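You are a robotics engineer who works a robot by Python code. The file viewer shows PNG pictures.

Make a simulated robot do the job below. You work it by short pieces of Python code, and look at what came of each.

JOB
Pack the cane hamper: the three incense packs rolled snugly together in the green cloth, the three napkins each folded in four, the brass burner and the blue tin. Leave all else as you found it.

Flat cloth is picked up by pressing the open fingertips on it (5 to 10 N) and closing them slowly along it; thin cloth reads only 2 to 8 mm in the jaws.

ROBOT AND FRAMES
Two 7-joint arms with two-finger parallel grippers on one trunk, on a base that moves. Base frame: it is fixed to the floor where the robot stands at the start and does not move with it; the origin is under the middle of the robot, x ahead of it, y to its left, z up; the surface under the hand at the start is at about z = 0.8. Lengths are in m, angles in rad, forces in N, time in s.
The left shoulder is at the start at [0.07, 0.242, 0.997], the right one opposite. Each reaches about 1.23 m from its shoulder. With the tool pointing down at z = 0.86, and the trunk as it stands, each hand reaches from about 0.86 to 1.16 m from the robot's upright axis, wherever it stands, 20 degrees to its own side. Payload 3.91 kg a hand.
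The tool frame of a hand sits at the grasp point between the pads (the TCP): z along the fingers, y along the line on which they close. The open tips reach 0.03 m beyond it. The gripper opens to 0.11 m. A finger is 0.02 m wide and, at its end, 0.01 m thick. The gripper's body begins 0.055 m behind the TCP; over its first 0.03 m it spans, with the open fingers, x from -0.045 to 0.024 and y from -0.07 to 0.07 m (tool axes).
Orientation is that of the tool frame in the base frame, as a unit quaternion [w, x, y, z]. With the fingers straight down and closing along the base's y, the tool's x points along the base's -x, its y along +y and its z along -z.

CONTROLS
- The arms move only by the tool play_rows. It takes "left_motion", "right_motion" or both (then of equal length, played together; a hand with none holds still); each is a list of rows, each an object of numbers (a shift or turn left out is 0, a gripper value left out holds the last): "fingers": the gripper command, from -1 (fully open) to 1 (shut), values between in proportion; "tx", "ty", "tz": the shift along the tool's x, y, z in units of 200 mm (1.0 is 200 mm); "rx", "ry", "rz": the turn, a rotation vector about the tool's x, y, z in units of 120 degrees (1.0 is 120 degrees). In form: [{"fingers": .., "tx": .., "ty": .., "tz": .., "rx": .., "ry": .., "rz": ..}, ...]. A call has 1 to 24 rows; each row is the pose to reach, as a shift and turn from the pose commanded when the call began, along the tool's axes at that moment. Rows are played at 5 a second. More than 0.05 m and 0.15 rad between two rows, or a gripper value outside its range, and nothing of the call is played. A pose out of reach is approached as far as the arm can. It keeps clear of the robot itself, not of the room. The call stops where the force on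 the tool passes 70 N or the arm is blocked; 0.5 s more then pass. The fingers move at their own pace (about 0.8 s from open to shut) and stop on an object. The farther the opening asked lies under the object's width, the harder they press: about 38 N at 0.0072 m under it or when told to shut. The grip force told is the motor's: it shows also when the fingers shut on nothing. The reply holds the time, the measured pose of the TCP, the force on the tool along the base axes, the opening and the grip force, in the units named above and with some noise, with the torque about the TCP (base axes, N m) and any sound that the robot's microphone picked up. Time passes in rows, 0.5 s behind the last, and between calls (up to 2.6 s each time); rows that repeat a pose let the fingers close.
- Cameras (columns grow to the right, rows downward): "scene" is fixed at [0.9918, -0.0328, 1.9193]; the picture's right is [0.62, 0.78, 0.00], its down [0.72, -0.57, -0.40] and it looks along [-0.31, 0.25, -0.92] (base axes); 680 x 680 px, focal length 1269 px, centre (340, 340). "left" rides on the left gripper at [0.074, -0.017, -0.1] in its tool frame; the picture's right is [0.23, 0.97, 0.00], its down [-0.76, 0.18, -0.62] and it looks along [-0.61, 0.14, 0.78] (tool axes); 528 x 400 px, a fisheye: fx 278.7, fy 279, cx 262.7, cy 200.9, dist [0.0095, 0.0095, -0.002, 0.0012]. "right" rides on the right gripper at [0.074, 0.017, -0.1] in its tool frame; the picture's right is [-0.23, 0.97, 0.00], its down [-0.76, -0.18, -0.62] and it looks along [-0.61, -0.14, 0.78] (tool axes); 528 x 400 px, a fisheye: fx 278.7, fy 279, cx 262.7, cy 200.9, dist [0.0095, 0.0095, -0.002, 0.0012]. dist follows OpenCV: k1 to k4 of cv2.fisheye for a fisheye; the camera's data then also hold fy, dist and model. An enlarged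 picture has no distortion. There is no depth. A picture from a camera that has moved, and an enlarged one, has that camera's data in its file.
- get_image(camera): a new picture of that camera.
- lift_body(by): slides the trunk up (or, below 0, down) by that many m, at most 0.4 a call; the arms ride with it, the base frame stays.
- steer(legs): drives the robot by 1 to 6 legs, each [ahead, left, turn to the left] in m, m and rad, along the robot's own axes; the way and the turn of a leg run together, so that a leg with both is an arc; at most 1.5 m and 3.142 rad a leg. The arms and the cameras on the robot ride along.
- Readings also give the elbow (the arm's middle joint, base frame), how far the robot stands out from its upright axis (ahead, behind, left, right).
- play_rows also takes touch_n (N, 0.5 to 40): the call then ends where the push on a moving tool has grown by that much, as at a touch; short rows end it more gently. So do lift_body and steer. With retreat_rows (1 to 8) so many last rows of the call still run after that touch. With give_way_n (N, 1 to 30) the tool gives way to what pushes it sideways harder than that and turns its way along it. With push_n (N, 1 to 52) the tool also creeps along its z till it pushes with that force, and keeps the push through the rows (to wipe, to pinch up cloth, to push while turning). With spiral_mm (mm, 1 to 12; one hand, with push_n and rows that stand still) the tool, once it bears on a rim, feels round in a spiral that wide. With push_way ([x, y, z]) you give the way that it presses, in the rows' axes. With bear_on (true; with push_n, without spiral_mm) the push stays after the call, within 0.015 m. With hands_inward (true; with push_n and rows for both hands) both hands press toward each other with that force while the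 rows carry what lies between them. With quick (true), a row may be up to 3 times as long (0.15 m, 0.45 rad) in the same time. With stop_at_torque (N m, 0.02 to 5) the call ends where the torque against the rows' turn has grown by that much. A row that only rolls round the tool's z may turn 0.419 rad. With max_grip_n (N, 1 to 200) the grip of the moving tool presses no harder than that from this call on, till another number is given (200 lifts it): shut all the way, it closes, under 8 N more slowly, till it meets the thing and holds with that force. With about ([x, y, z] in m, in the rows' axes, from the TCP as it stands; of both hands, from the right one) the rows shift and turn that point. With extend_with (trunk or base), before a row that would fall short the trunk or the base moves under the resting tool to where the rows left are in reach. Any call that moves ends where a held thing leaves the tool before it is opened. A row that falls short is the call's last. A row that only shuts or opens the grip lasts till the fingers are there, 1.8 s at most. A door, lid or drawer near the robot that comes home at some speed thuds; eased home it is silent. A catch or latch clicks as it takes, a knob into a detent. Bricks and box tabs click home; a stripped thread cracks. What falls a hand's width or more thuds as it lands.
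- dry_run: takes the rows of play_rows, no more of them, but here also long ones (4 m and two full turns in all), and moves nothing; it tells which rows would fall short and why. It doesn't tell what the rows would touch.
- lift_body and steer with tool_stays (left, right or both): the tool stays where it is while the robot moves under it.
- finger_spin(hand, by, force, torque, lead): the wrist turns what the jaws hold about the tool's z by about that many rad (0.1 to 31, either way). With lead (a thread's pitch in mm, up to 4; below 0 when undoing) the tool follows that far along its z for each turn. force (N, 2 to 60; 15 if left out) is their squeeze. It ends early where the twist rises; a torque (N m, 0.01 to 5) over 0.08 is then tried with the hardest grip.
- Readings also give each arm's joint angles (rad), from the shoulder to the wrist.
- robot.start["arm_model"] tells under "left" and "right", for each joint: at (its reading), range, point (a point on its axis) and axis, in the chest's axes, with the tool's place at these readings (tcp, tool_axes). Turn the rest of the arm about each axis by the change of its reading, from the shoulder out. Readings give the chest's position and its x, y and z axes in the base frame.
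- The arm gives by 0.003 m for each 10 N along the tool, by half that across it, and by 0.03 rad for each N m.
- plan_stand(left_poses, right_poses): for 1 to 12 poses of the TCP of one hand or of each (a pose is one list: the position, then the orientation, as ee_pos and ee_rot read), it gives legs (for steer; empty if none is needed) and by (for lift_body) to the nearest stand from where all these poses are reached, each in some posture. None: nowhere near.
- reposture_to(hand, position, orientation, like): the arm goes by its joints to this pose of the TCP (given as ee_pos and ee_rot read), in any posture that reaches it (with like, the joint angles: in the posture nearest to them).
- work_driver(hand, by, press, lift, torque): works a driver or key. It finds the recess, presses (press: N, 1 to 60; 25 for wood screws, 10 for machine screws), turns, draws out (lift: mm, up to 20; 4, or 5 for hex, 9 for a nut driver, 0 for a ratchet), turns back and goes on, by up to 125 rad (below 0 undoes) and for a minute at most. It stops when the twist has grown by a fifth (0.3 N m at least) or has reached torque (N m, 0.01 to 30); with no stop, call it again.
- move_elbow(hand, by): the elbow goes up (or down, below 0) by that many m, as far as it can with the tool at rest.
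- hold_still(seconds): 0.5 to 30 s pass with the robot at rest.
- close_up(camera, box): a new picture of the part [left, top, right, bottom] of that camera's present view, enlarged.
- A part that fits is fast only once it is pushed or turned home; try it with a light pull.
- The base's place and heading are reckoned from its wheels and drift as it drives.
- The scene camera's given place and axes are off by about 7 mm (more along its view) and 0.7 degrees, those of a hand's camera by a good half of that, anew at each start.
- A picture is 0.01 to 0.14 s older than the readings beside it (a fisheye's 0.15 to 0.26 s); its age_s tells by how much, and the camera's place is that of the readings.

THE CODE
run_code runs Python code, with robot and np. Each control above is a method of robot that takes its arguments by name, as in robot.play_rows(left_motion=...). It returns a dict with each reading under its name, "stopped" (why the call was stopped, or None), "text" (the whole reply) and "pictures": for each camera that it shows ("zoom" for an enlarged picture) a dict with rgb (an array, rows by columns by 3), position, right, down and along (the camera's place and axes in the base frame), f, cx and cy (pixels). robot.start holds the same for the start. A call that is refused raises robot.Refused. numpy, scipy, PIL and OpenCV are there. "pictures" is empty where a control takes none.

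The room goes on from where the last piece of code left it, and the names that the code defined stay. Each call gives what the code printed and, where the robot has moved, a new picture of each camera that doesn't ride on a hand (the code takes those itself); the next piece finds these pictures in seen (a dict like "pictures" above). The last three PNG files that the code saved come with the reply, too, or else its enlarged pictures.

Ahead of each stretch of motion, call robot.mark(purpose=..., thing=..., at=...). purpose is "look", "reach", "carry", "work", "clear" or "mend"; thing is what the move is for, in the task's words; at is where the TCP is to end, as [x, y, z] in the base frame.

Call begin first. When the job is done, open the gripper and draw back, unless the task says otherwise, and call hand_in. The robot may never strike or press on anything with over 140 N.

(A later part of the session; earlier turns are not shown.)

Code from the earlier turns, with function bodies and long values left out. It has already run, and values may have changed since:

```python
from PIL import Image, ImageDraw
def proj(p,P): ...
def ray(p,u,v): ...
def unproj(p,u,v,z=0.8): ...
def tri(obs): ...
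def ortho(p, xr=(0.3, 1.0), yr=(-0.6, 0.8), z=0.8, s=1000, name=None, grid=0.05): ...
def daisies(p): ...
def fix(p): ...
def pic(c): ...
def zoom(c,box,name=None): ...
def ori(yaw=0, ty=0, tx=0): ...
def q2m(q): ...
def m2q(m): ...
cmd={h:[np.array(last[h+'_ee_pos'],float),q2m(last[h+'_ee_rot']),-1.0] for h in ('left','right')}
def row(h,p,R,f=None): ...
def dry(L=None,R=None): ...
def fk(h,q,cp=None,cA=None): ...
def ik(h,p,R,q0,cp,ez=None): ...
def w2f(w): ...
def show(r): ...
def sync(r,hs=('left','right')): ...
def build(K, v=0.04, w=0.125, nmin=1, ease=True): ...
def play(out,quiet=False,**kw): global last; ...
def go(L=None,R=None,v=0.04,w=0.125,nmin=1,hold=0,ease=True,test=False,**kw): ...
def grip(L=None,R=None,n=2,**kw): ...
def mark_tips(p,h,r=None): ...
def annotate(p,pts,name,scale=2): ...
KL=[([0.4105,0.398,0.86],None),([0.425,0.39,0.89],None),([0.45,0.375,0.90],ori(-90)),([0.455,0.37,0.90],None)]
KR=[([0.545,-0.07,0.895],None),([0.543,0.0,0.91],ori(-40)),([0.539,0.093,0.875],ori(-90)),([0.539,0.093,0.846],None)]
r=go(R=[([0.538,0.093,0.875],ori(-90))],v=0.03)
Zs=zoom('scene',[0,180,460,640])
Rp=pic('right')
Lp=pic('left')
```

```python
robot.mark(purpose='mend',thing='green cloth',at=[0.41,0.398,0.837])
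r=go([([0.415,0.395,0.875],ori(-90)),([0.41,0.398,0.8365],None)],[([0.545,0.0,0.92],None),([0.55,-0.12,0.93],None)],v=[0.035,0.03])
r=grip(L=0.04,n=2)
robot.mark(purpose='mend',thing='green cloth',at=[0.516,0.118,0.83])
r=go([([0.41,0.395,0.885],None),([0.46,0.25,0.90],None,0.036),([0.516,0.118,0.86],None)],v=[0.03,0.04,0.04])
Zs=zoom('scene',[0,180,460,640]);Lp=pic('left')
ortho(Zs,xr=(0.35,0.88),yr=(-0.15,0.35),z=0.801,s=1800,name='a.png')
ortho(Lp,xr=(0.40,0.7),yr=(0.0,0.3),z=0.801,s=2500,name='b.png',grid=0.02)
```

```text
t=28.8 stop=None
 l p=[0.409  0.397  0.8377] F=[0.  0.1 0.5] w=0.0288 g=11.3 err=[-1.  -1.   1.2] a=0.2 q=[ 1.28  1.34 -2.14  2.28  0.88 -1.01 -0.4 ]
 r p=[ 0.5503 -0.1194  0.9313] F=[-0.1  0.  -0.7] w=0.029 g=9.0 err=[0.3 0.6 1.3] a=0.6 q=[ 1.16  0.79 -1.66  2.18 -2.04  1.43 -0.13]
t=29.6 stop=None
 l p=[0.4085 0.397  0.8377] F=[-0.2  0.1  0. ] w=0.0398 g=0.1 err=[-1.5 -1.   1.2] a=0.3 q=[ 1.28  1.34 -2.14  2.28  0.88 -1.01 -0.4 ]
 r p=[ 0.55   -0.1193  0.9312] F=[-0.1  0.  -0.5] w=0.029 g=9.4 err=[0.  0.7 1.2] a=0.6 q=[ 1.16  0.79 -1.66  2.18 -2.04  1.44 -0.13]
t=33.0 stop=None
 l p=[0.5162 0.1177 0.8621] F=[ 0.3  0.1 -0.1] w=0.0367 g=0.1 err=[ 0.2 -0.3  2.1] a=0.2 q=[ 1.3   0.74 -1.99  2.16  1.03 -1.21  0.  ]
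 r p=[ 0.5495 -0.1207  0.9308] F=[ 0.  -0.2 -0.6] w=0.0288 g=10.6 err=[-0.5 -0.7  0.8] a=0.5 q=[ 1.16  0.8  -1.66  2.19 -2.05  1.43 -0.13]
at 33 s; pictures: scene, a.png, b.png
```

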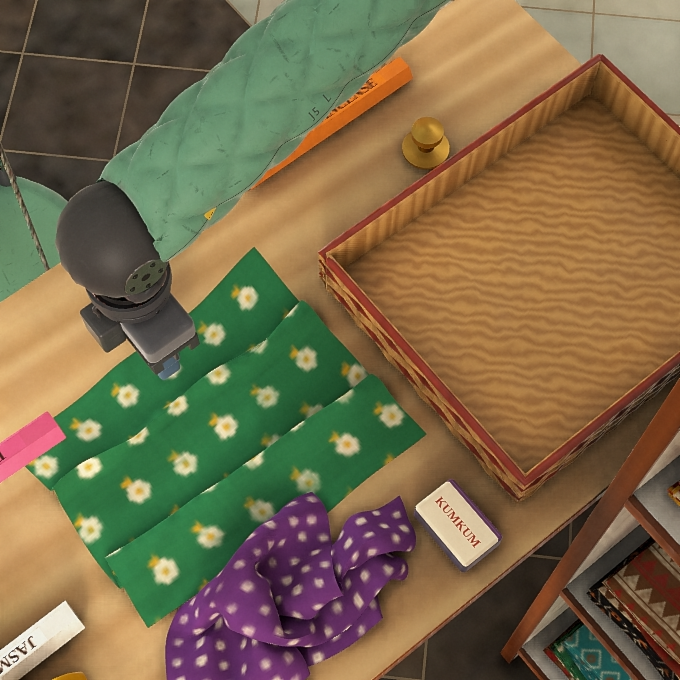

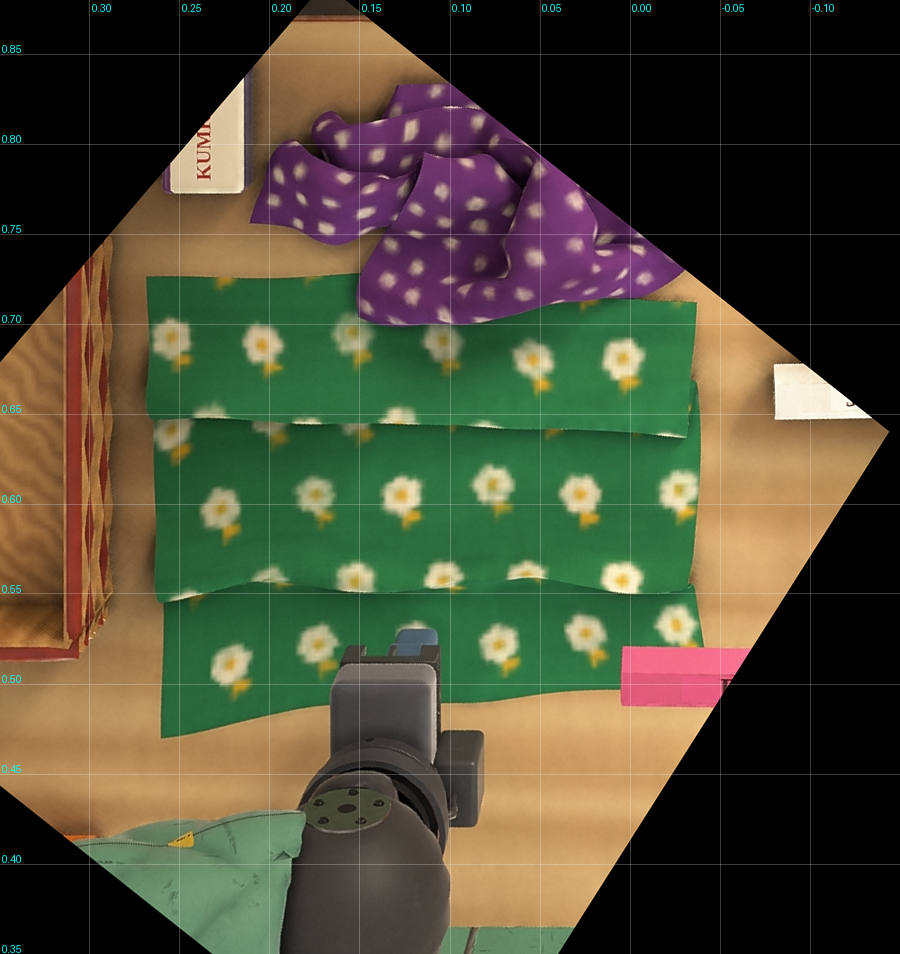

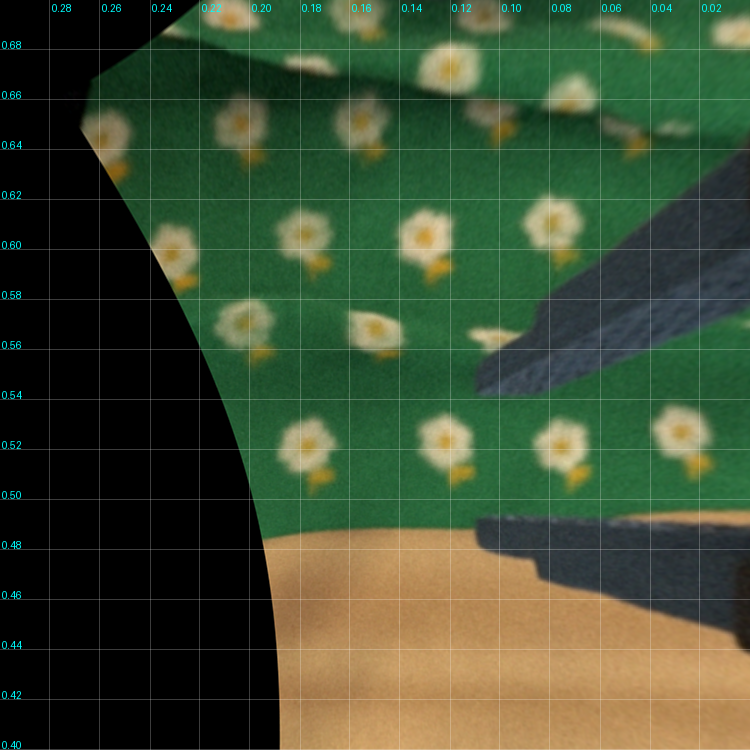

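```python
r=go([([0.516,0.118,0.84],None)],v=0.02,quiet=True)
r=go([([0.516,0.118,0.822],None)],v=0.004,touch_n=4.0,max_grip_n=200)
A=zoom('left',[160,100,370,290],'a.png')
p,Rm,f=cmd['left']
r=play({'left':[(p,Rm,w2f(wd)) for wd in (0.036,0.030,0.024,0.018,0.012,0.006,0,0)]},push_n=6)
print(r['text'][:400])
B=zoom('left',[160,100,370,290],'b.png')
r=go([(cmd['left'][0]+[-0.005,0,0.02],ori(-90))],v=0.015)
C=zoom('left',[160,100,370,290],'c.png')
```

```text
t=35.5 stop=stopped in row 5 (left hand): the force on the tool changed by as much as was asked; the commanded pose now lies on the row's line, as far along as the tool got
 l p=[0.5164 0.1179 0.8317] F=[-0.4 -0.4  1.4] w=0.0367 g=0.4 err=[ 0.4 -0.1  9.7] a=0.3 q=[ 1.26  0.72 -2.    2.12  1.   -1.19 -0.  ]
 r p=[ 0.5496 -0.1207  0.9306] F=[ 0.  -0.1 -0.4] w=0.0288 g=11.4 err=[-0.4 -0.7  0.6] a=0.5 q=[ 1.16  0.8  -1.66  2.19 -2.05  1.43 -0.13]
t=43.0 stop=None
 l p=[0.5162 0.1177 0.8317] F=[0.  0.1 6.2] w=0.0018 g=37.6 err=[-0.2 -0.2  0. ] a=0.4 q=[ 1.25  0.72 -1.99  2.12  0.99 -1.18 -0.01]
 r p=[ 0.5494 -0.1208  0.9307] F=[ 0.  -0.1 -0.4] w=0.0288 g=10.8 err=[-0.6 -0.8  0.7] a=0.5 q=[ 1.16  0.8  -1.66  2.18 -2.05  1.43 -0.13]
clock: 43.0
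left_ee_pos: [0.5162, 0.1177, 0.8317]
left_ee_rot: [0.004, 0.707, 0.707, -0.003]
left_ft_force: [0.0, 0.1, 6.2]
left_mean force: [0.13, 0.65, 5.93]
left_torque: [-0.02, 0.0, -0.01]
left_width: 0.0018
left_gripper_force: 37.6
left_joint angles: [1.255, 0.724, -1.991, 2.122, 0.993, -1.183, -0.007]
left_elbow: [0.471, 0.576, 1.23]
right_ee_pos: [0.5494, -0.1208, 0.9307]
right_ee_rot: [0.0
t=44.0 stop=None
 l p=[0.5112 0.1178 0.8501] F=[ 0.3 -0.1 -0.1] w=0.0018 g=38.4 err=[ 0.   0.1 -1.6] a=0.3 q=[ 1.27  0.73 -1.98  2.15  1.01 -1.22  0.  ]
 r p=[ 0.5494 -0.1207  0.931 ] F=[-0.1 -0.1 -0.6] w=0.0288 g=11.3 err=[-0.6 -0.7  1. ] a=0.5 q=[ 1.16  0.8  -1.66  2.19 -2.05  1.43 -0.13]
at 44 s; pictures: scene, a.png, b.png, c.png
```

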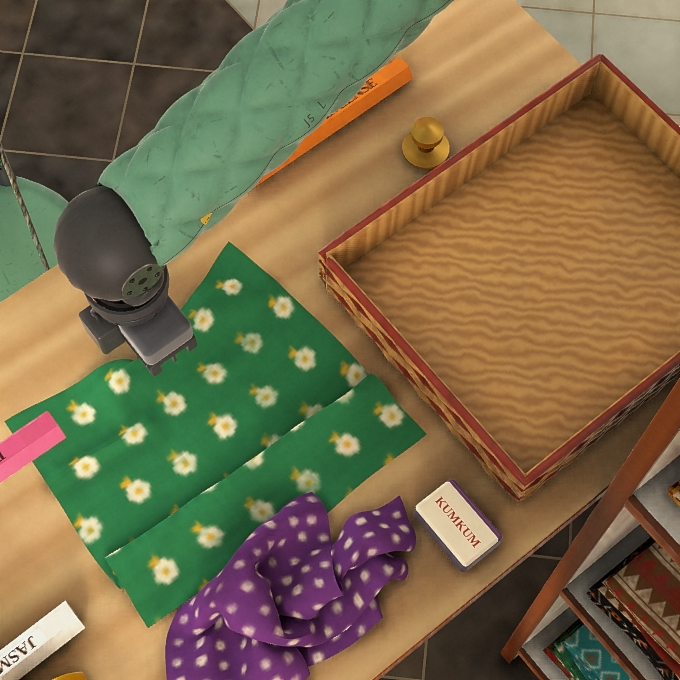

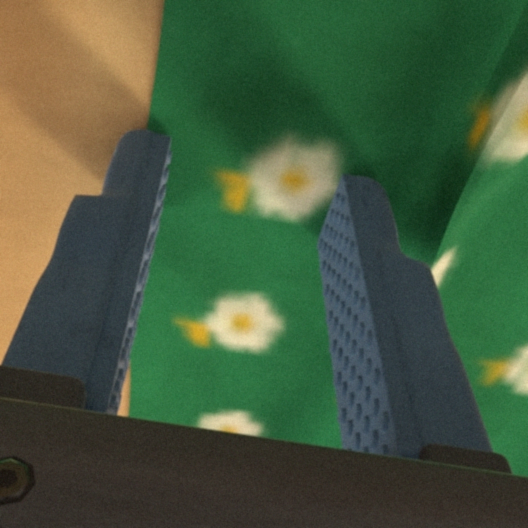

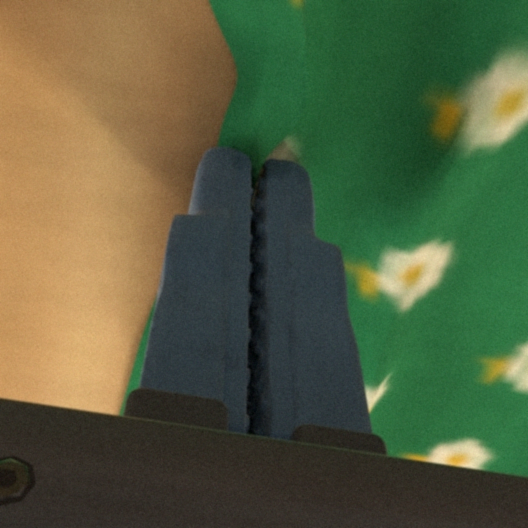

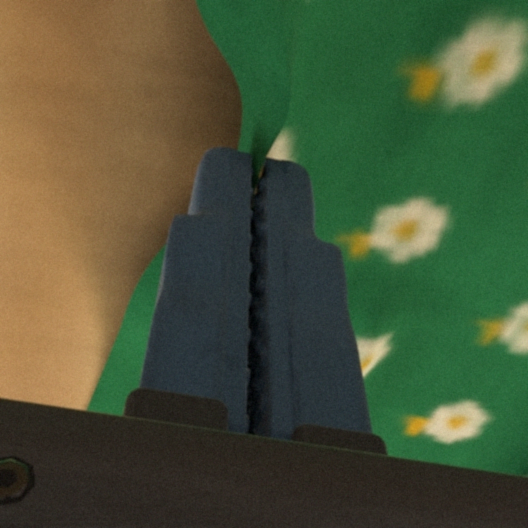

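```python
robot.mark(purpose='mend',thing='green cloth',at=[0.405,0.118,0.838])
r=go([([0.45,0.118,0.845],ori(-90)),([0.405,0.118,0.838],None)],v=0.015)
Zs=zoom('scene',[0,160,480,640]);Lp=pic('left')
ortho(Zs,xr=(0.35,0.88),yr=(-0.15,0.35),z=0.801,s=1800,name='a.png')
Image.fromarray(Lp['rgb']).resize((1056,800),Image.LANCZOS).save('c.png')
```

```text
t=46.2 stop=None
 l p=[0.4054 0.1175 0.8367] F=[0.3 0.3 1.4] w=0.0018 g=38.1 err=[ 0.4 -0.5 -1.3] a=0.2 q=[ 1.18  0.74 -2.04  2.3   0.83 -1.28  0.18]
 r p=[ 0.5494 -0.1207  0.9308] F=[-0.1 -0.3 -0.4] w=0.0288 g=11.1 err=[-0.6 -0.7  0.8] a=0.5 q=[ 1.16  0.8  -1.66  2.18 -2.05  1.43 -0.13]
at 46 s; pictures: scene, a.png, c.png
```

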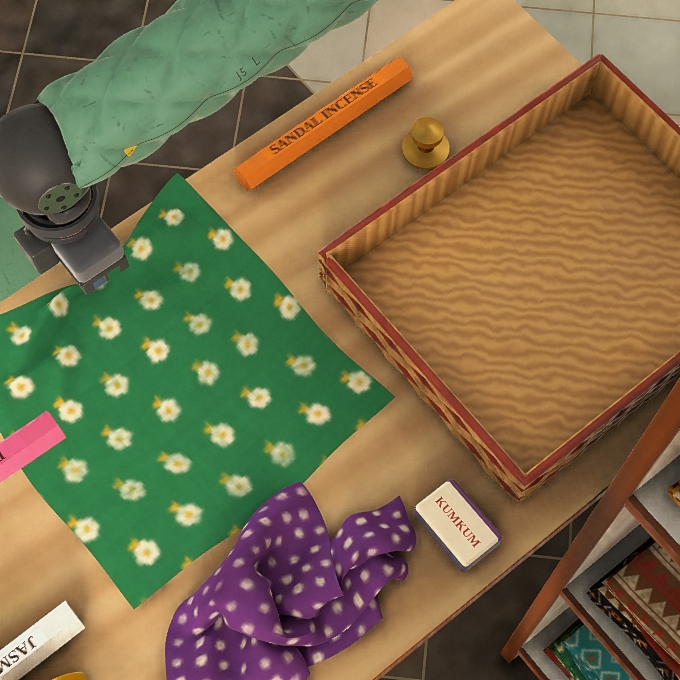

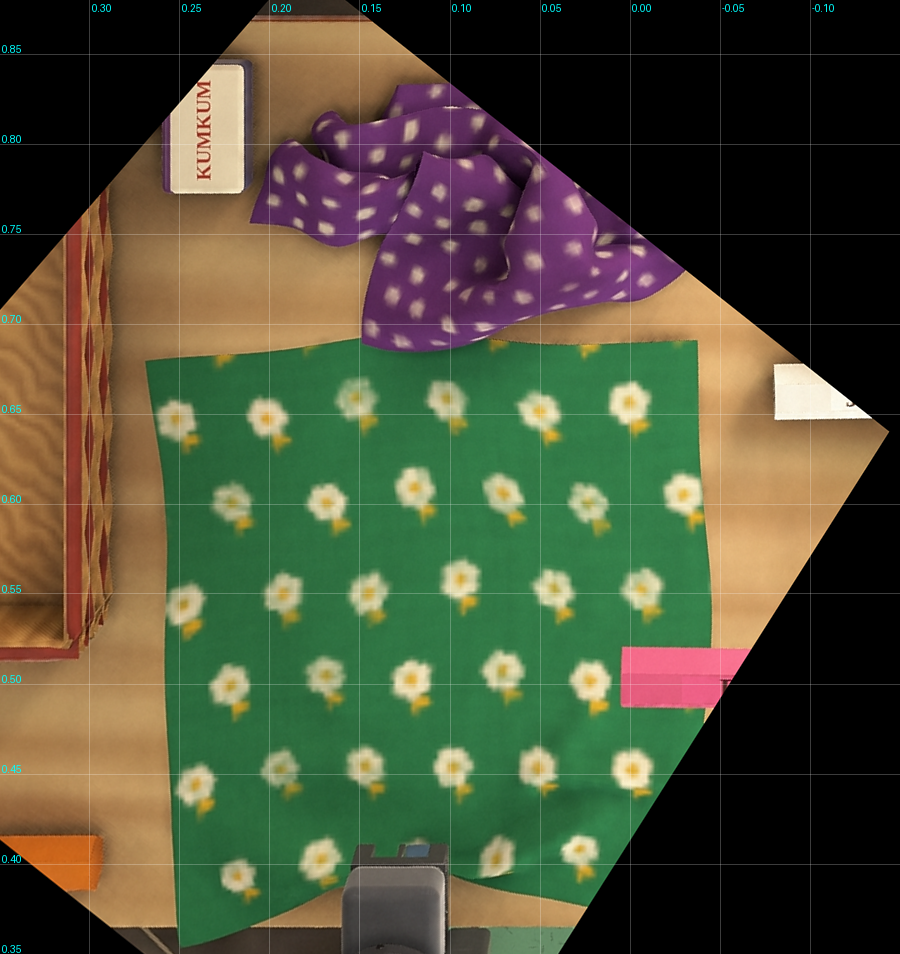

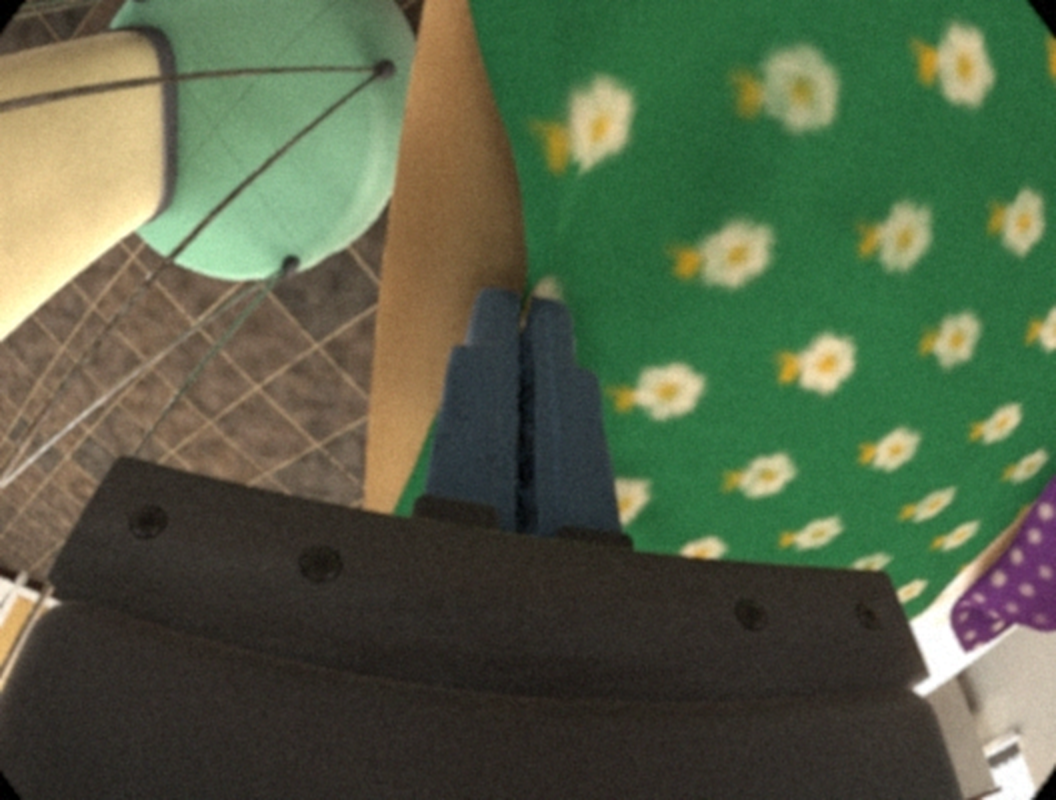

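```python
robot.mark(purpose='clear',thing='green cloth',at=[0.405,0.118,0.87])
r=grip(L=0.045,n=3,quiet=True)
robot.mark(purpose='reach',thing='sandal incense pack',at=[0.409,0.398,0.836])
r=go([([0.405,0.13,0.875],None),([0.409,0.30,0.90],None),([0.4095,0.398,0.885],None),([0.4095,0.398,0.836],None)],v=[0.03,0.045,0.04,0.025],quiet=True)
r=grip(L=0.0,n=3,max_grip_n=12)
robot.mark(purpose='carry',thing='rose incense pack',at=[0.524,0.083,0.840])
r=go(R=[([0.53,0.04,0.89],None),([0.524,0.083,0.855],None),([0.524,0.083,0.8400],None)],v=[0.04,0.03,0.01])
r=grip(R=0.04,n=2)
Za=zoom('scene',[0,160,480,640])
r=go(R=[([0.524,0.083,0.885],None)],v=0.03)
Zs=zoom('scene',[0,160,480,640])
ortho(Za,xr=(0.35,0.75),yr=(-0.15,0.35),z=0.801,s=1500,name='a.png')
ortho(Zs,xr=(0.35,0.75),yr=(-0.15,0.35),z=0.801,s=1500,name='b.png')
```

```text
t=52.9 stop=None
 l p=[0.409  0.3975 0.8368] F=[0.  0.  0.1] w=0.0288 g=10.2 err=[-0.5 -0.5  0.8] a=0.3 q=[ 1.3   1.34 -2.16  2.28  0.88 -1.02 -0.4 ]
 r p=[ 0.5494 -0.1196  0.9309] F=[ 0.1 -0.1 -0.4] w=0.0288 g=11.0 err=[-0.6  0.4  0.9] a=0.6 q=[ 1.16  0.8  -1.66  2.18 -2.05  1.43 -0.13]
t=55.1 stop=None
 l p=[0.409  0.3977 0.8368] F=[0.2 0.1 0.1] w=0.0288 g=9.5 err=[-0.5 -0.3  0.8] a=0.1 q=[ 1.3   1.34 -2.16  2.28  0.88 -1.02 -0.4 ]
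 r p=[0.5254 0.0832 0.8402] F=[ 0.  -0.1 -0.3] w=0.0288 g=10.2 err=[1.4 0.2 0.2] a=0.6 q=[ 1.04  0.39 -1.71  1.94 -2.17  1.45  0.06]
t=55.9 stop=None
 l p=[0.409  0.3976 0.8368] F=[0.2 0.1 0.2] w=0.0288 g=9.9 err=[-0.5 -0.4  0.8] a=0.1 q=[ 1.3   1.34 -2.16  2.28  0.88 -1.02 -0.39]
 r p=[0.5258 0.0833 0.8398] F=[-0.1 -0.1 -0.2] w=0.0398 g=0.0 err=[ 1.8  0.3 -0.2] a=0.6 q=[ 1.04  0.39 -1.71  1.94 -2.17  1.45  0.06]
t=57.0 stop=None
 l p=[0.409  0.3976 0.8367] F=[0.1 0.2 0.2] w=0.0288 g=10.5 err=[-0.5 -0.4  0.7] a=0.1 q=[ 1.3   1.34 -2.16  2.28  0.88 -1.02 -0.39]
 r p=[0.5247 0.0829 0.8851] F=[ 0.1  0.  -0.3] w=0.0398 g=0.1 err=[ 0.7 -0.1  0.1] a=0.6 q=[ 1.08  0.4  -1.68  2.   -2.12  1.5   0.08]
at 57 s; pictures: scene, a.png, b.png
```

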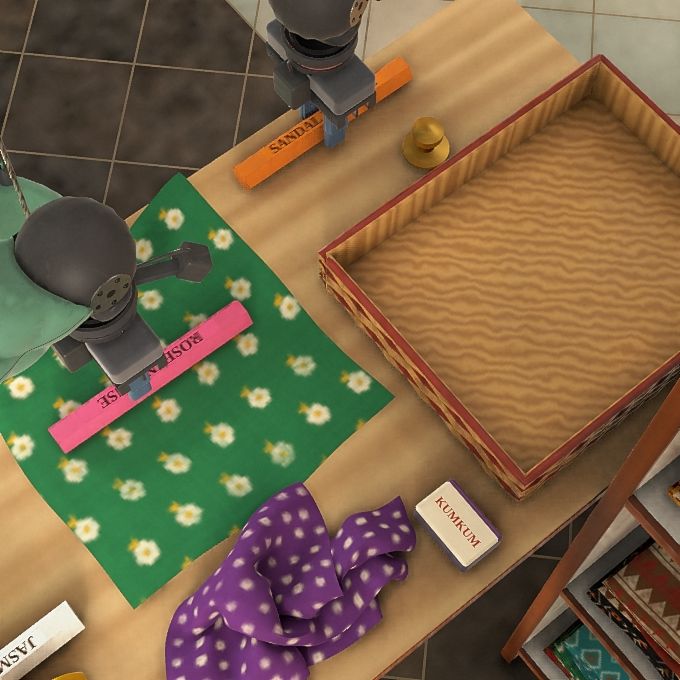

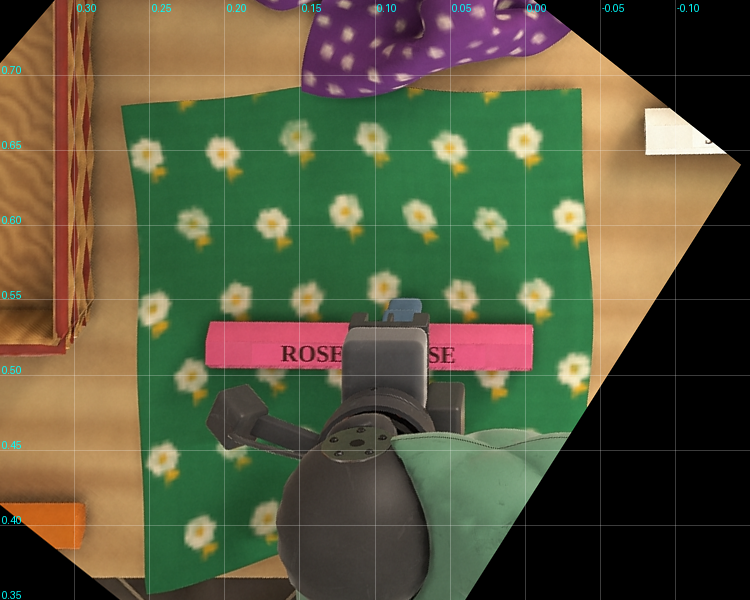

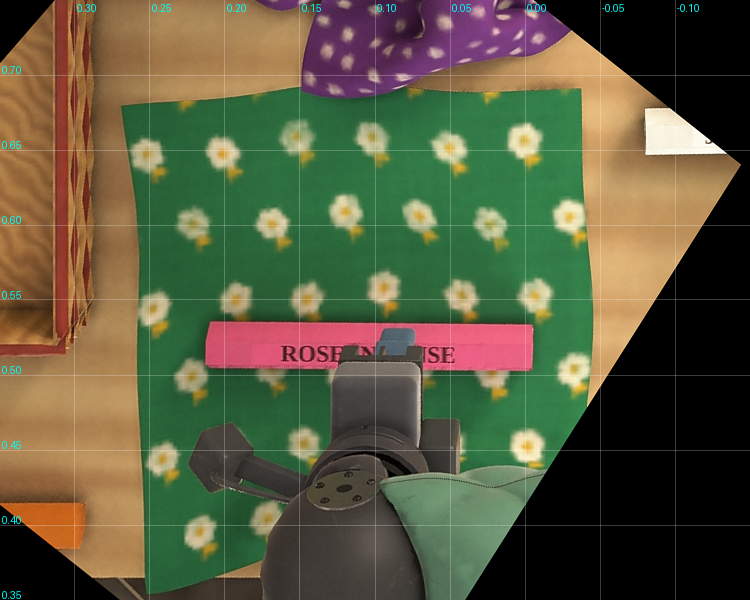

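```python
robot.mark(purpose='carry',thing='sandal incense pack',at=[0.478,0.104,0.840])
KL=[([0.412,0.39,0.885],None),([0.46,0.22,0.895],None),([0.478,0.104,0.865],None),([0.478,0.104,0.8395],None)]
KR=[([0.55,0.03,0.915],None,0.044),([0.63,-0.12,0.92],None),([0.664,-0.181,0.90],ori(-89.5)),(None,None)]
r=go(KL,KR,v=[0.03,0.04,0.04,0.012])
r=grip(L=0.034,n=2)
Rp=pic('right');ZR=zoom('right',[100,20,430,270])
annotate(ZR,np.vstack([mark_tips(ZR,'right'),[[0.664,y,0.825] for y in (-0.076,-0.13,-0.181,-0.23,-0.287)]]),'b.png')
Zs=zoom('scene',[0,160,480,640])
ortho(Zs,xr=(0.35,0.75),yr=(-0.15,0.35),z=0.825,s=1500,name='a.png')
```

```text
t=60.8 stop=None
 l p=[0.4773 0.1037 0.8384] F=[ 0.2  0.  -0.1] w=0.0288 g=9.8 err=[-0.7 -0.3 -1.1] a=0.2 q=[ 1.25  0.7  -2.02  2.19  0.95 -1.22  0.09]
 r p=[ 0.6634 -0.1816  0.9021] F=[0.1 0.1 0. ] w=0.0437 g=0.2 err=[-0.6 -0.6  2.1] a=0.6 q=[ 1.16  0.82 -1.62  1.95 -1.98  1.35 -0.4 ]
t=61.5 stop=None
 l p=[0.4775 0.1038 0.838 ] F=[0.  0.1 0.1] w=0.0338 g=0.0 err=[-0.5 -0.2 -1.5] a=0.5 q=[ 1.25  0.7  -2.02  2.19  0.95 -1.23  0.09]
 r p=[ 0.6633 -0.1817  0.9021] F=[ 0.  -0.1 -0.1] w=0.0437 g=0.1 err=[-0.7 -0.7  2.1] a=0.6 q=[ 1.16  0.82 -1.62  1.95 -1.98  1.35 -0.4 ]
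at 62 s; pictures: scene, b.png, a.png
```

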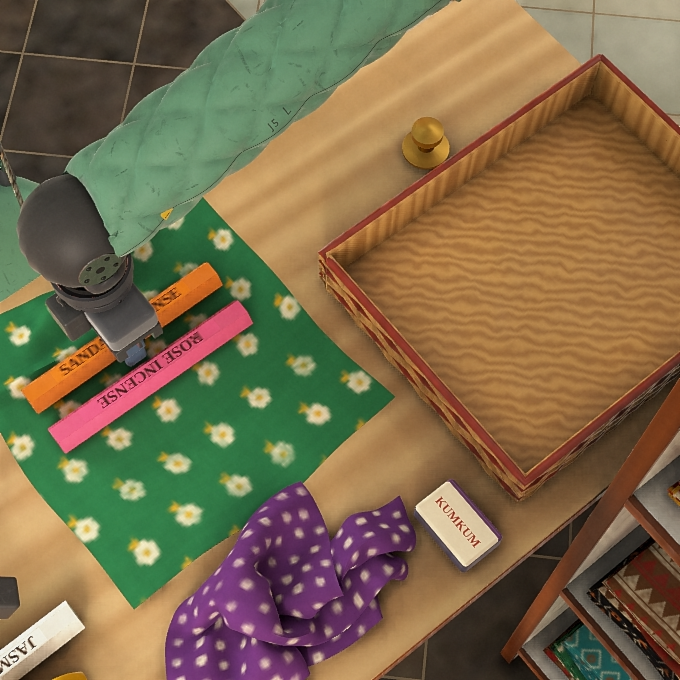

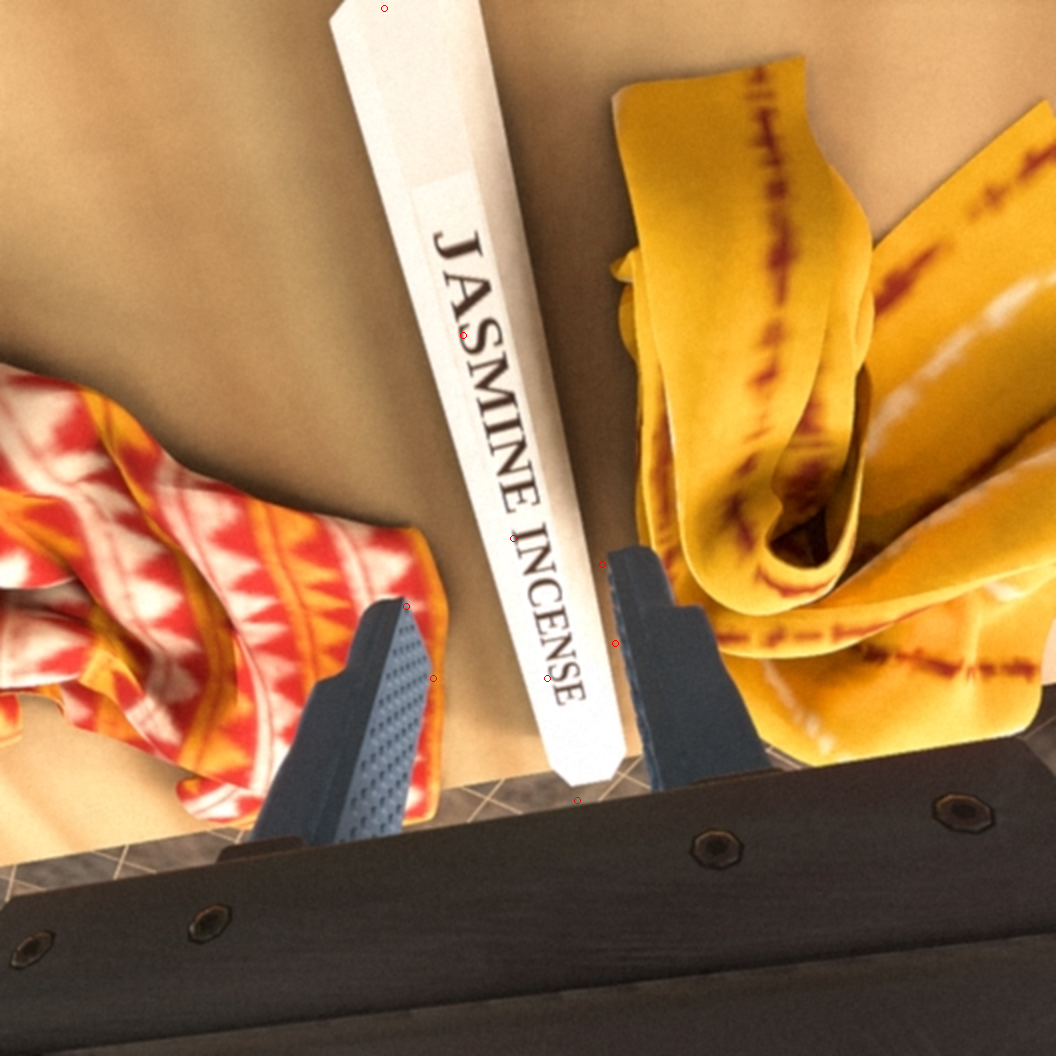

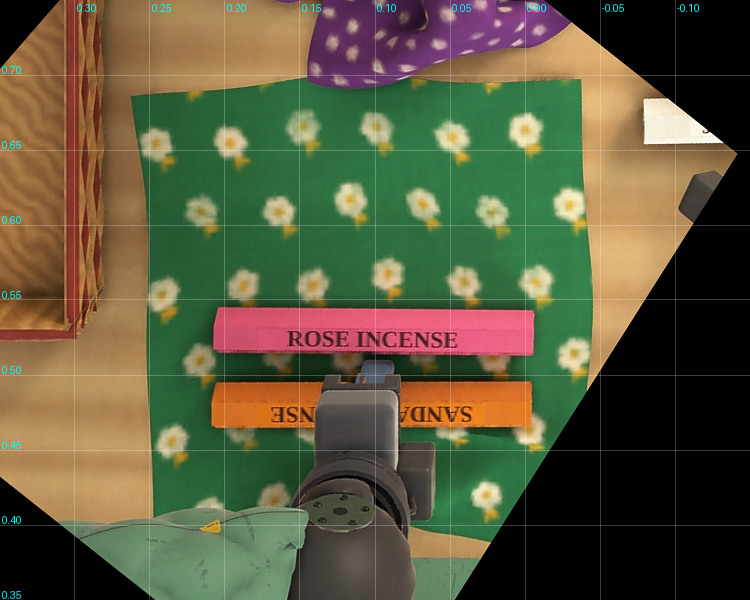

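```python
print(unproj(ZR,286,393,.825),unproj(ZR,306,390,.825),unproj(ZR,207,93,.825),unproj(ZR,235,85,.825))
robot.mark(purpose='work',thing='incense packs',at=[0.5075,0.104,0.839])
KL=[([0.478,0.104,0.868],None),([0.5075,0.104,0.872],None,0.10),([0.5075,0.104,0.866],None),([0.5075,0.104,0.8395],None)]
KR=[([0.6665,-0.178,0.89],None),([0.6665,-0.178,0.87],None),([0.6665,-0.178,0.86],None),([0.6665,-0.178,0.8355],None)]
r=go(KL,KR,v=[0.025,0.008,0.01,0.015])
out={'left':[(cmd['left'][0],cmd['left'][1],w2f(wd)) for wd in (0.09,0.08,0.073,0.067,0.0625,0.0625)],'right':[(cmd['right'][0],cmd['right'][1],1.0)]*6}
r=play(out,max_grip_n=12)
Zs=zoom('scene',[0,200,340,540],'a.png'); ZL=zoom('left',[100,0,430,290],'b.png')
```

```text
[ 0.6633 -0.2792  0.825 ] [ 0.6781 -0.2796  0.825 ] [ 0.6613 -0.1015  0.825 ] [ 0.6733 -0.1016  0.825 ]
t=63.7 stop=None
 l p=[0.5076 0.1037 0.8384] F=[0.1 0.4 0.1] w=0.1 g=0.1 err=[ 0.1 -0.3 -1.1] a=0.5 q=[ 1.27  0.69 -2.    2.14  1.   -1.21  0.04]
 r p=[ 0.6665 -0.1783  0.8374] F=[-0.2 -0.2  0. ] w=0.0437 g=0.1 err=[ 0.  -0.3  1.9] a=0.6 q=[ 1.11  0.78 -1.66  1.86 -2.04  1.27 -0.41]
t=67.6 stop=None
 l p=[0.5075 0.1041 0.8379] F=[-0.1 -0.2  0. ] w=0.064 g=0.0 err=[ 0.   0.1 -1.6] a=0.5 q=[ 1.26  0.7  -2.    2.14  0.99 -1.21  0.04]
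 r p=[ 0.6669 -0.1779  0.8377] F=[-0.2 -0.2  1.2] w=0.029 g=10.5 err=[0.4 0.1 2.2] a=0.6 q=[ 1.11  0.78 -1.66  1.86 -2.04  1.27 -0.41]
at 68 s; pictures: scene, a.png, b.png
```

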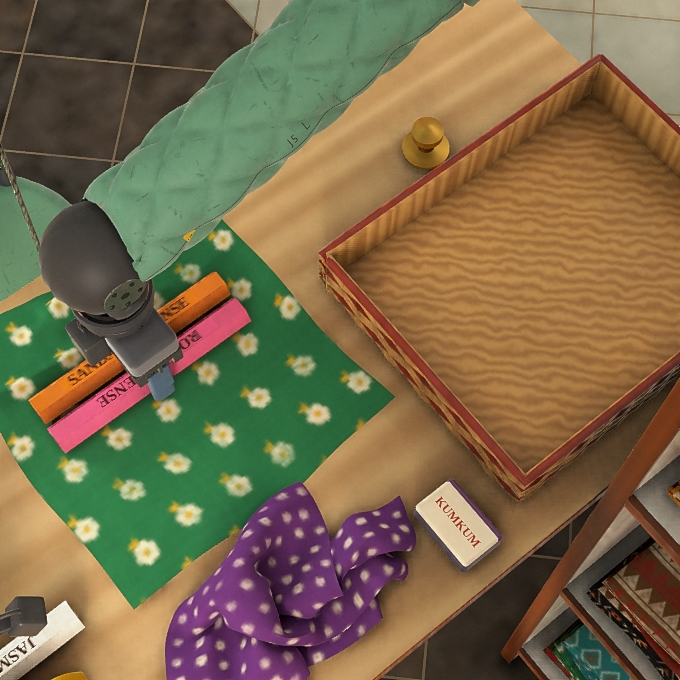

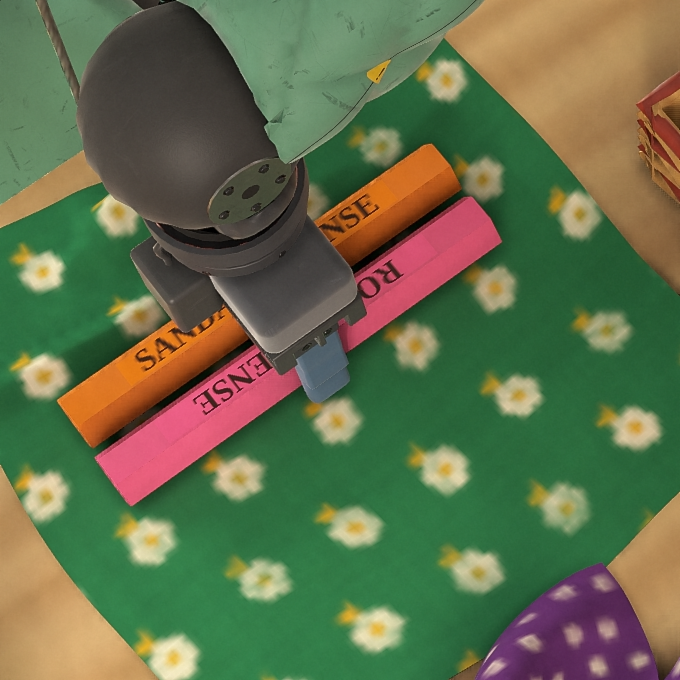

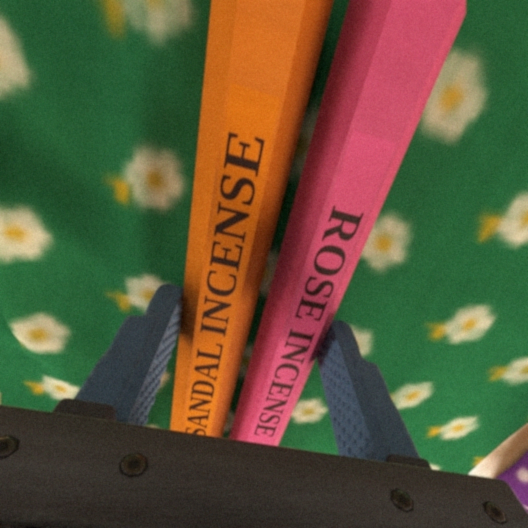

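```python
robot.mark(purpose='carry',thing='jasmine incense pack',at=[0.5075,0.104,0.862])
KL=[([0.5075,0.104,0.845],None,0.074),([0.50,0.13,0.89],None),([0.44,0.27,0.90],None,0.036),([0.41,0.30,0.89],None),(None,None)]
KR=[([0.6665,-0.178,0.845],None),([0.664,-0.175,0.895],None),([0.58,-0.02,0.91],ori(-90)),([0.5072,0.104,0.885],None),([0.5072,0.104,0.8625],None)]
r=go(KL,KR,v=[0.01,0.03,0.04,0.035,0.01])
ZR=zoom('right',[100,0,430,290],'b.png')
r=grip(R=0.038,n=2)
Zs=zoom('scene',[0,200,340,540],'a.png'); ZR=zoom('right',[100,0,430,290],'c.png')
```

```text
t=72.4 stop=None
 l p=[0.4089 0.2993 0.8904] F=[-0.1  0.1 -0.2] w=0.035 g=0.1 err=[-1.1 -0.7  0.4] a=0.4 q=[ 1.34  1.18 -2.12  2.41  0.9  -1.17 -0.18]
 r p=[0.5087 0.1047 0.8624] F=[ 0.2  0.1 -0.2] w=0.029 g=10.1 err=[ 1.5  0.7 -0.1] a=0.7 q=[ 1.05  0.35 -1.7   1.97 -2.16  1.5   0.11]
t=73.1 stop=None
 l p=[0.4088 0.2986 0.89  ] F=[ 0.   0.1 -0.3] w=0.035 g=0.1 err=[-1.2 -1.4  0. ] a=0.4 q=[ 1.34  1.18 -2.12  2.41  0.9  -1.17 -0.17]
 r p=[0.5091 0.1047 0.8621] F=[0.  0.1 0.1] w=0.038 g=0.1 err=[ 1.9  0.7 -0.4] a=0.7 q=[ 1.05  0.35 -1.7   1.97 -2.15  1.5   0.11]
at 73 s; pictures: scene, b.png, a.png, c.png
```

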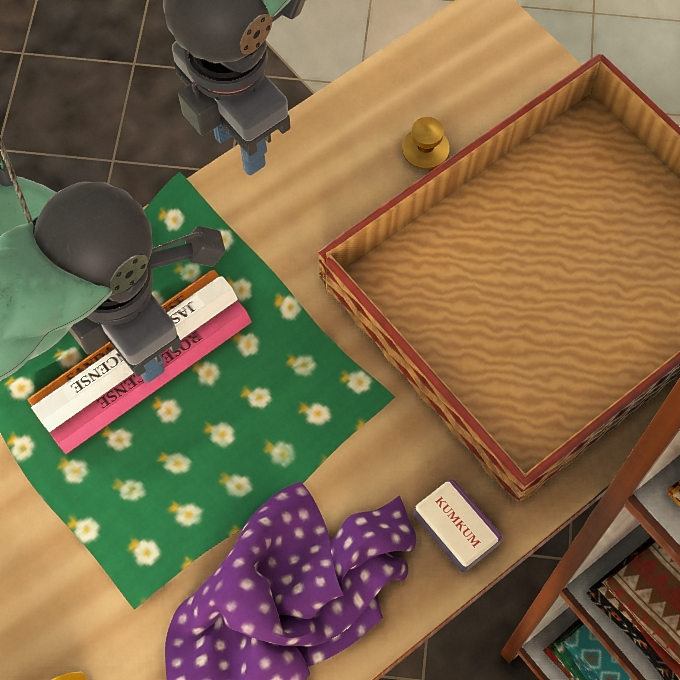

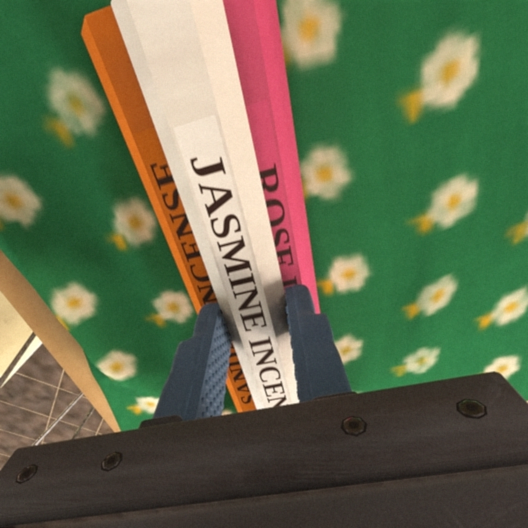

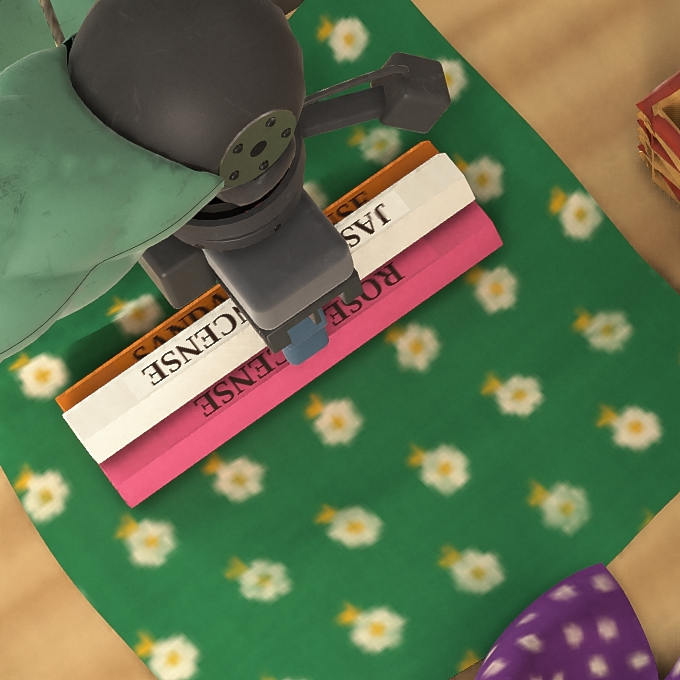

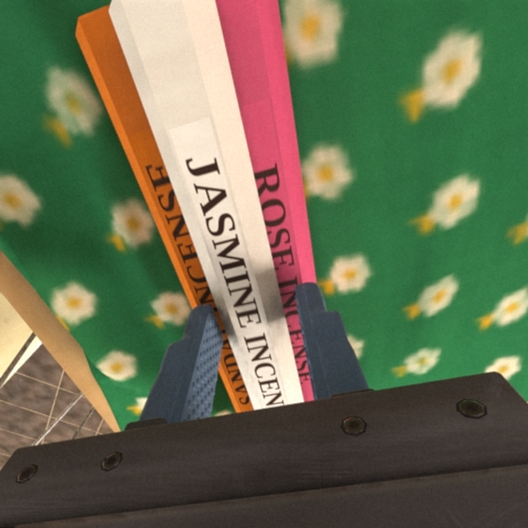

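```python
robot.mark(purpose='reach',thing='green cloth, near edge',at=[0.40,0.20,0.832])
KL=[([0.41,0.29,0.89],None),([0.402,0.24,0.88],None),([0.40,0.205,0.865],None,0.034)]
KR=[([0.505,0.102,0.90],None),([0.44,0.035,0.90],None),([0.405,0.01,0.865],None,0.034)]
go(KL,KR,test=True)
r=go(KL,KR,v=0.03)
Zs=zoom('scene',[0,130,380,510]);Lp=zoom('left',[100,0,430,290]);Rp=zoom('right',[100,0,430,290])
ortho(Zs,xr=(0.33,0.6),yr=(-0.1,0.3),z=0.801,s=2200,name='a.png',grid=0.02)
ortho(Lp,xr=(0.33,0.6),yr=(-0.1,0.3),z=0.801,s=2200,name='b.png',grid=0.02)
ortho(Rp,xr=(0.33,0.6),yr=(-0.1,0.3),z=0.801,s=2200,name='c.png',grid=0.02)
```

```text
6 rows: every row is in reach
t=75.2 stop=None
 l p=[0.3988 0.2038 0.8646] F=[0.1 0.  0. ] w=0.035 g=0.1 err=[-1.2 -1.2 -0.4] a=0.4 q=[ 1.25  0.95 -2.08  2.39  0.83 -1.23  0.05]
 r p=[0.4054 0.0113 0.8649] F=[ 0.2  0.  -0.1] w=0.035 g=0.1 err=[ 0.4  1.3 -0.1] a=0.8 q=[ 1.01  0.52 -1.78  2.24 -2.28  1.52  0.23]
at 75 s; pictures: scene, a.png, b.png, c.png
```

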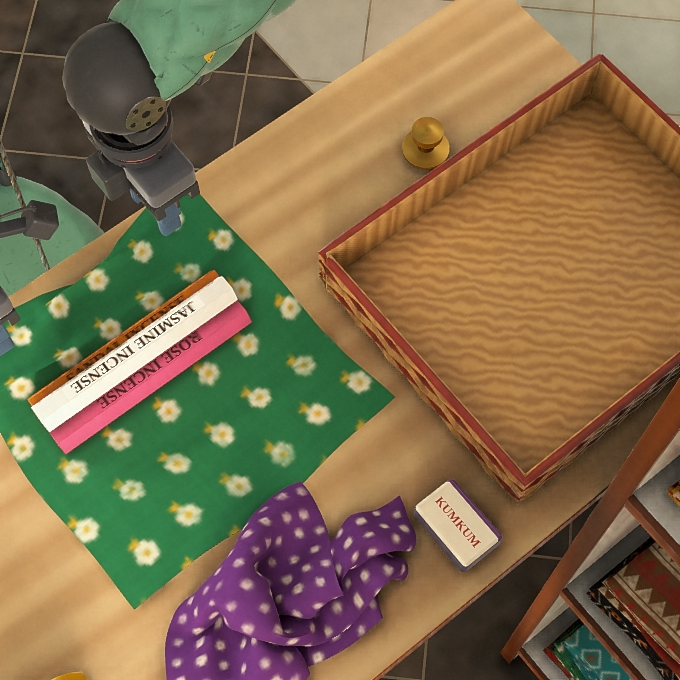

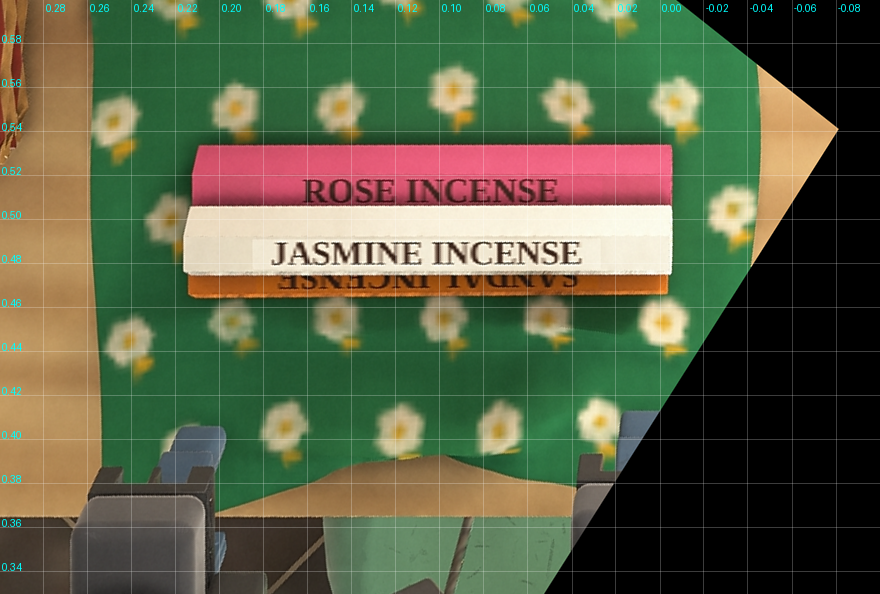

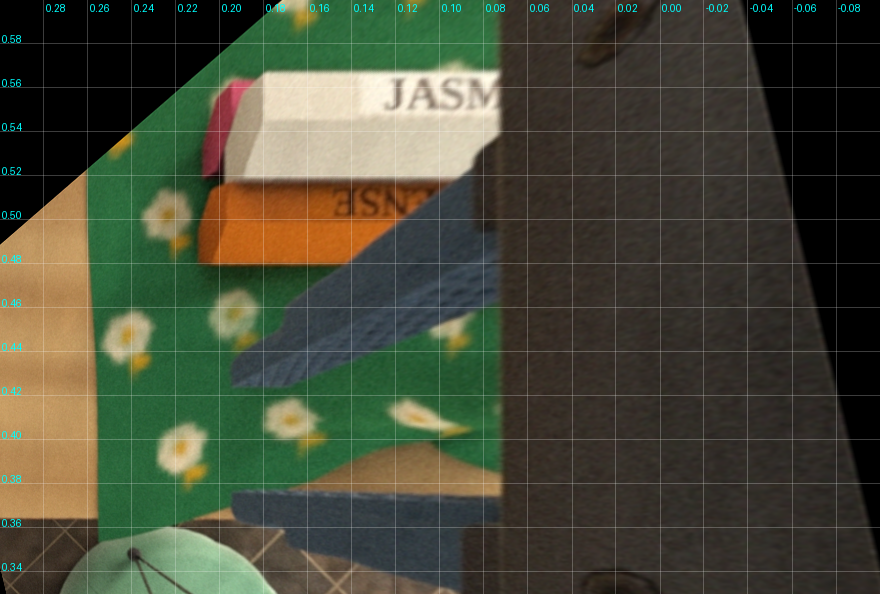

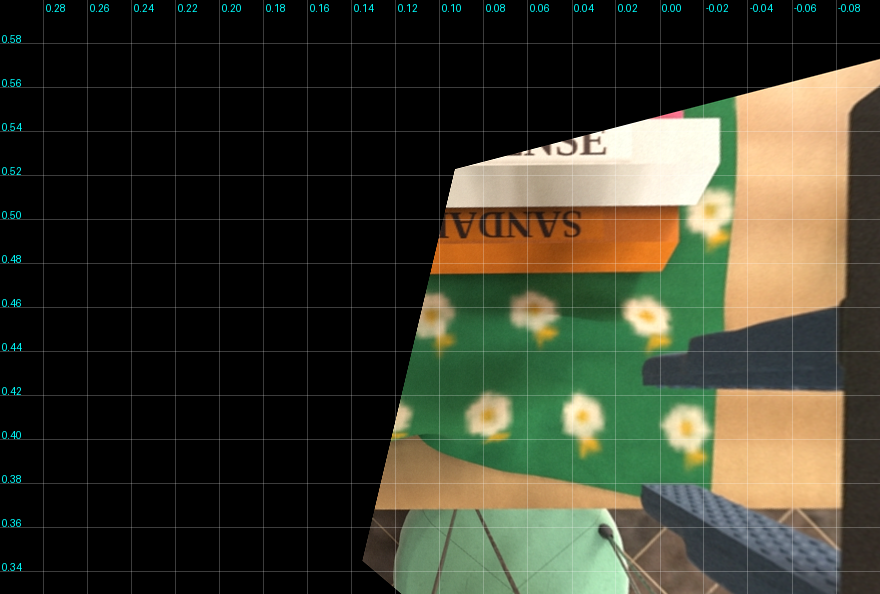

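```python
def pinch(L=None,R=None,n=6,force=6,pre=3):
    # L, R: shift of the TCP (base frame) while the fingers close
    out={}
    for h,s in (('left',L),('right',R)):
        if s is None: continue
        p,Rm,f=cmd[h]; w0=(1-f)*0.055; s=np.array(s,float)
        out[h]=[(p,Rm,f)]*pre+[(p+s*(i+1)/n,Rm,w2f(w0*(1-(i+1)/n))) for i in range(n)]+[(p+s,Rm,1.0)]
    return play(out,push_n=force,max_grip_n=200)
r=go([([0.3945,0.20,0.845],None),([0.3945,0.20,0.8345],None)],[([0.399,0.012,0.845],None),([0.399,0.012,0.8335],None)],v=[0.02,0.008])
robot.mark(purpose='work',thing='green cloth',at=[0.413,0.20,0.85])
r=pinch([0.015,0,0],[0.015,0,0])
r=go([([0.416,0.20,0.852],ori(-90))],[([0.419,0.012,0.852],ori(-90))],v=0.012)
Zs=zoom('scene',[0,130,380,510],'a.png');Lp=zoom('left',[100,0,430,290],'b.png');Rp=zoom('right',[100,0,430,290],'c.png')
```

```text
t=76.3 stop=None
 l p=[0.3941 0.199  0.8339] F=[0.  0.4 0.1] w=0.035 g=0.0 err=[-0.4 -1.  -0.6] a=0.4 q=[ 1.2   0.92 -2.09  2.34  0.79 -1.21  0.07]
 r p=[0.4004 0.0132 0.8333] F=[ 0.1 -0.3  0.2] w=0.035 g=0.0 err=[ 1.4  1.2 -0.2] a=0.8 q=[ 0.97  0.52 -1.81  2.2  -2.33  1.49  0.22]
t=78.7 stop=None
 l p=[0.4085 0.1991 0.8316] F=[-1.4  0.6  6.2] w=0.0018 g=38.9 err=[-1.  -0.9 -2.9] a=0.4 q=[ 1.2   0.92 -2.08  2.32  0.81 -1.2   0.04]
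 r p=[0.4152 0.0135 0.8311] F=[-1.4 -0.1  5.5] w=0.0018 g=37.6 err=[ 1.2  1.5 -2.4] a=0.1 q=[ 0.98  0.52 -1.8   2.17 -2.3   1.47  0.19]
t=79.8 stop=None
 l p=[0.4161 0.2    0.8505] F=[-0.1 -0.1 -0.1] w=0.0018 g=37.9 err=[ 0.1  0.  -1.5] a=0.5 q=[ 1.23  0.93 -2.06  2.34  0.83 -1.22  0.04]
 r p=[0.4187 0.011  0.8494] F=[-0.3  0.2 -0.1] w=0.0018 g=38.2 err=[-0.3 -1.  -2.6] a=0.3 q=[ 1.    0.52 -1.78  2.2  -2.28  1.49  0.19]
at 80 s; pictures: scene, a.png, b.png, c.png
```

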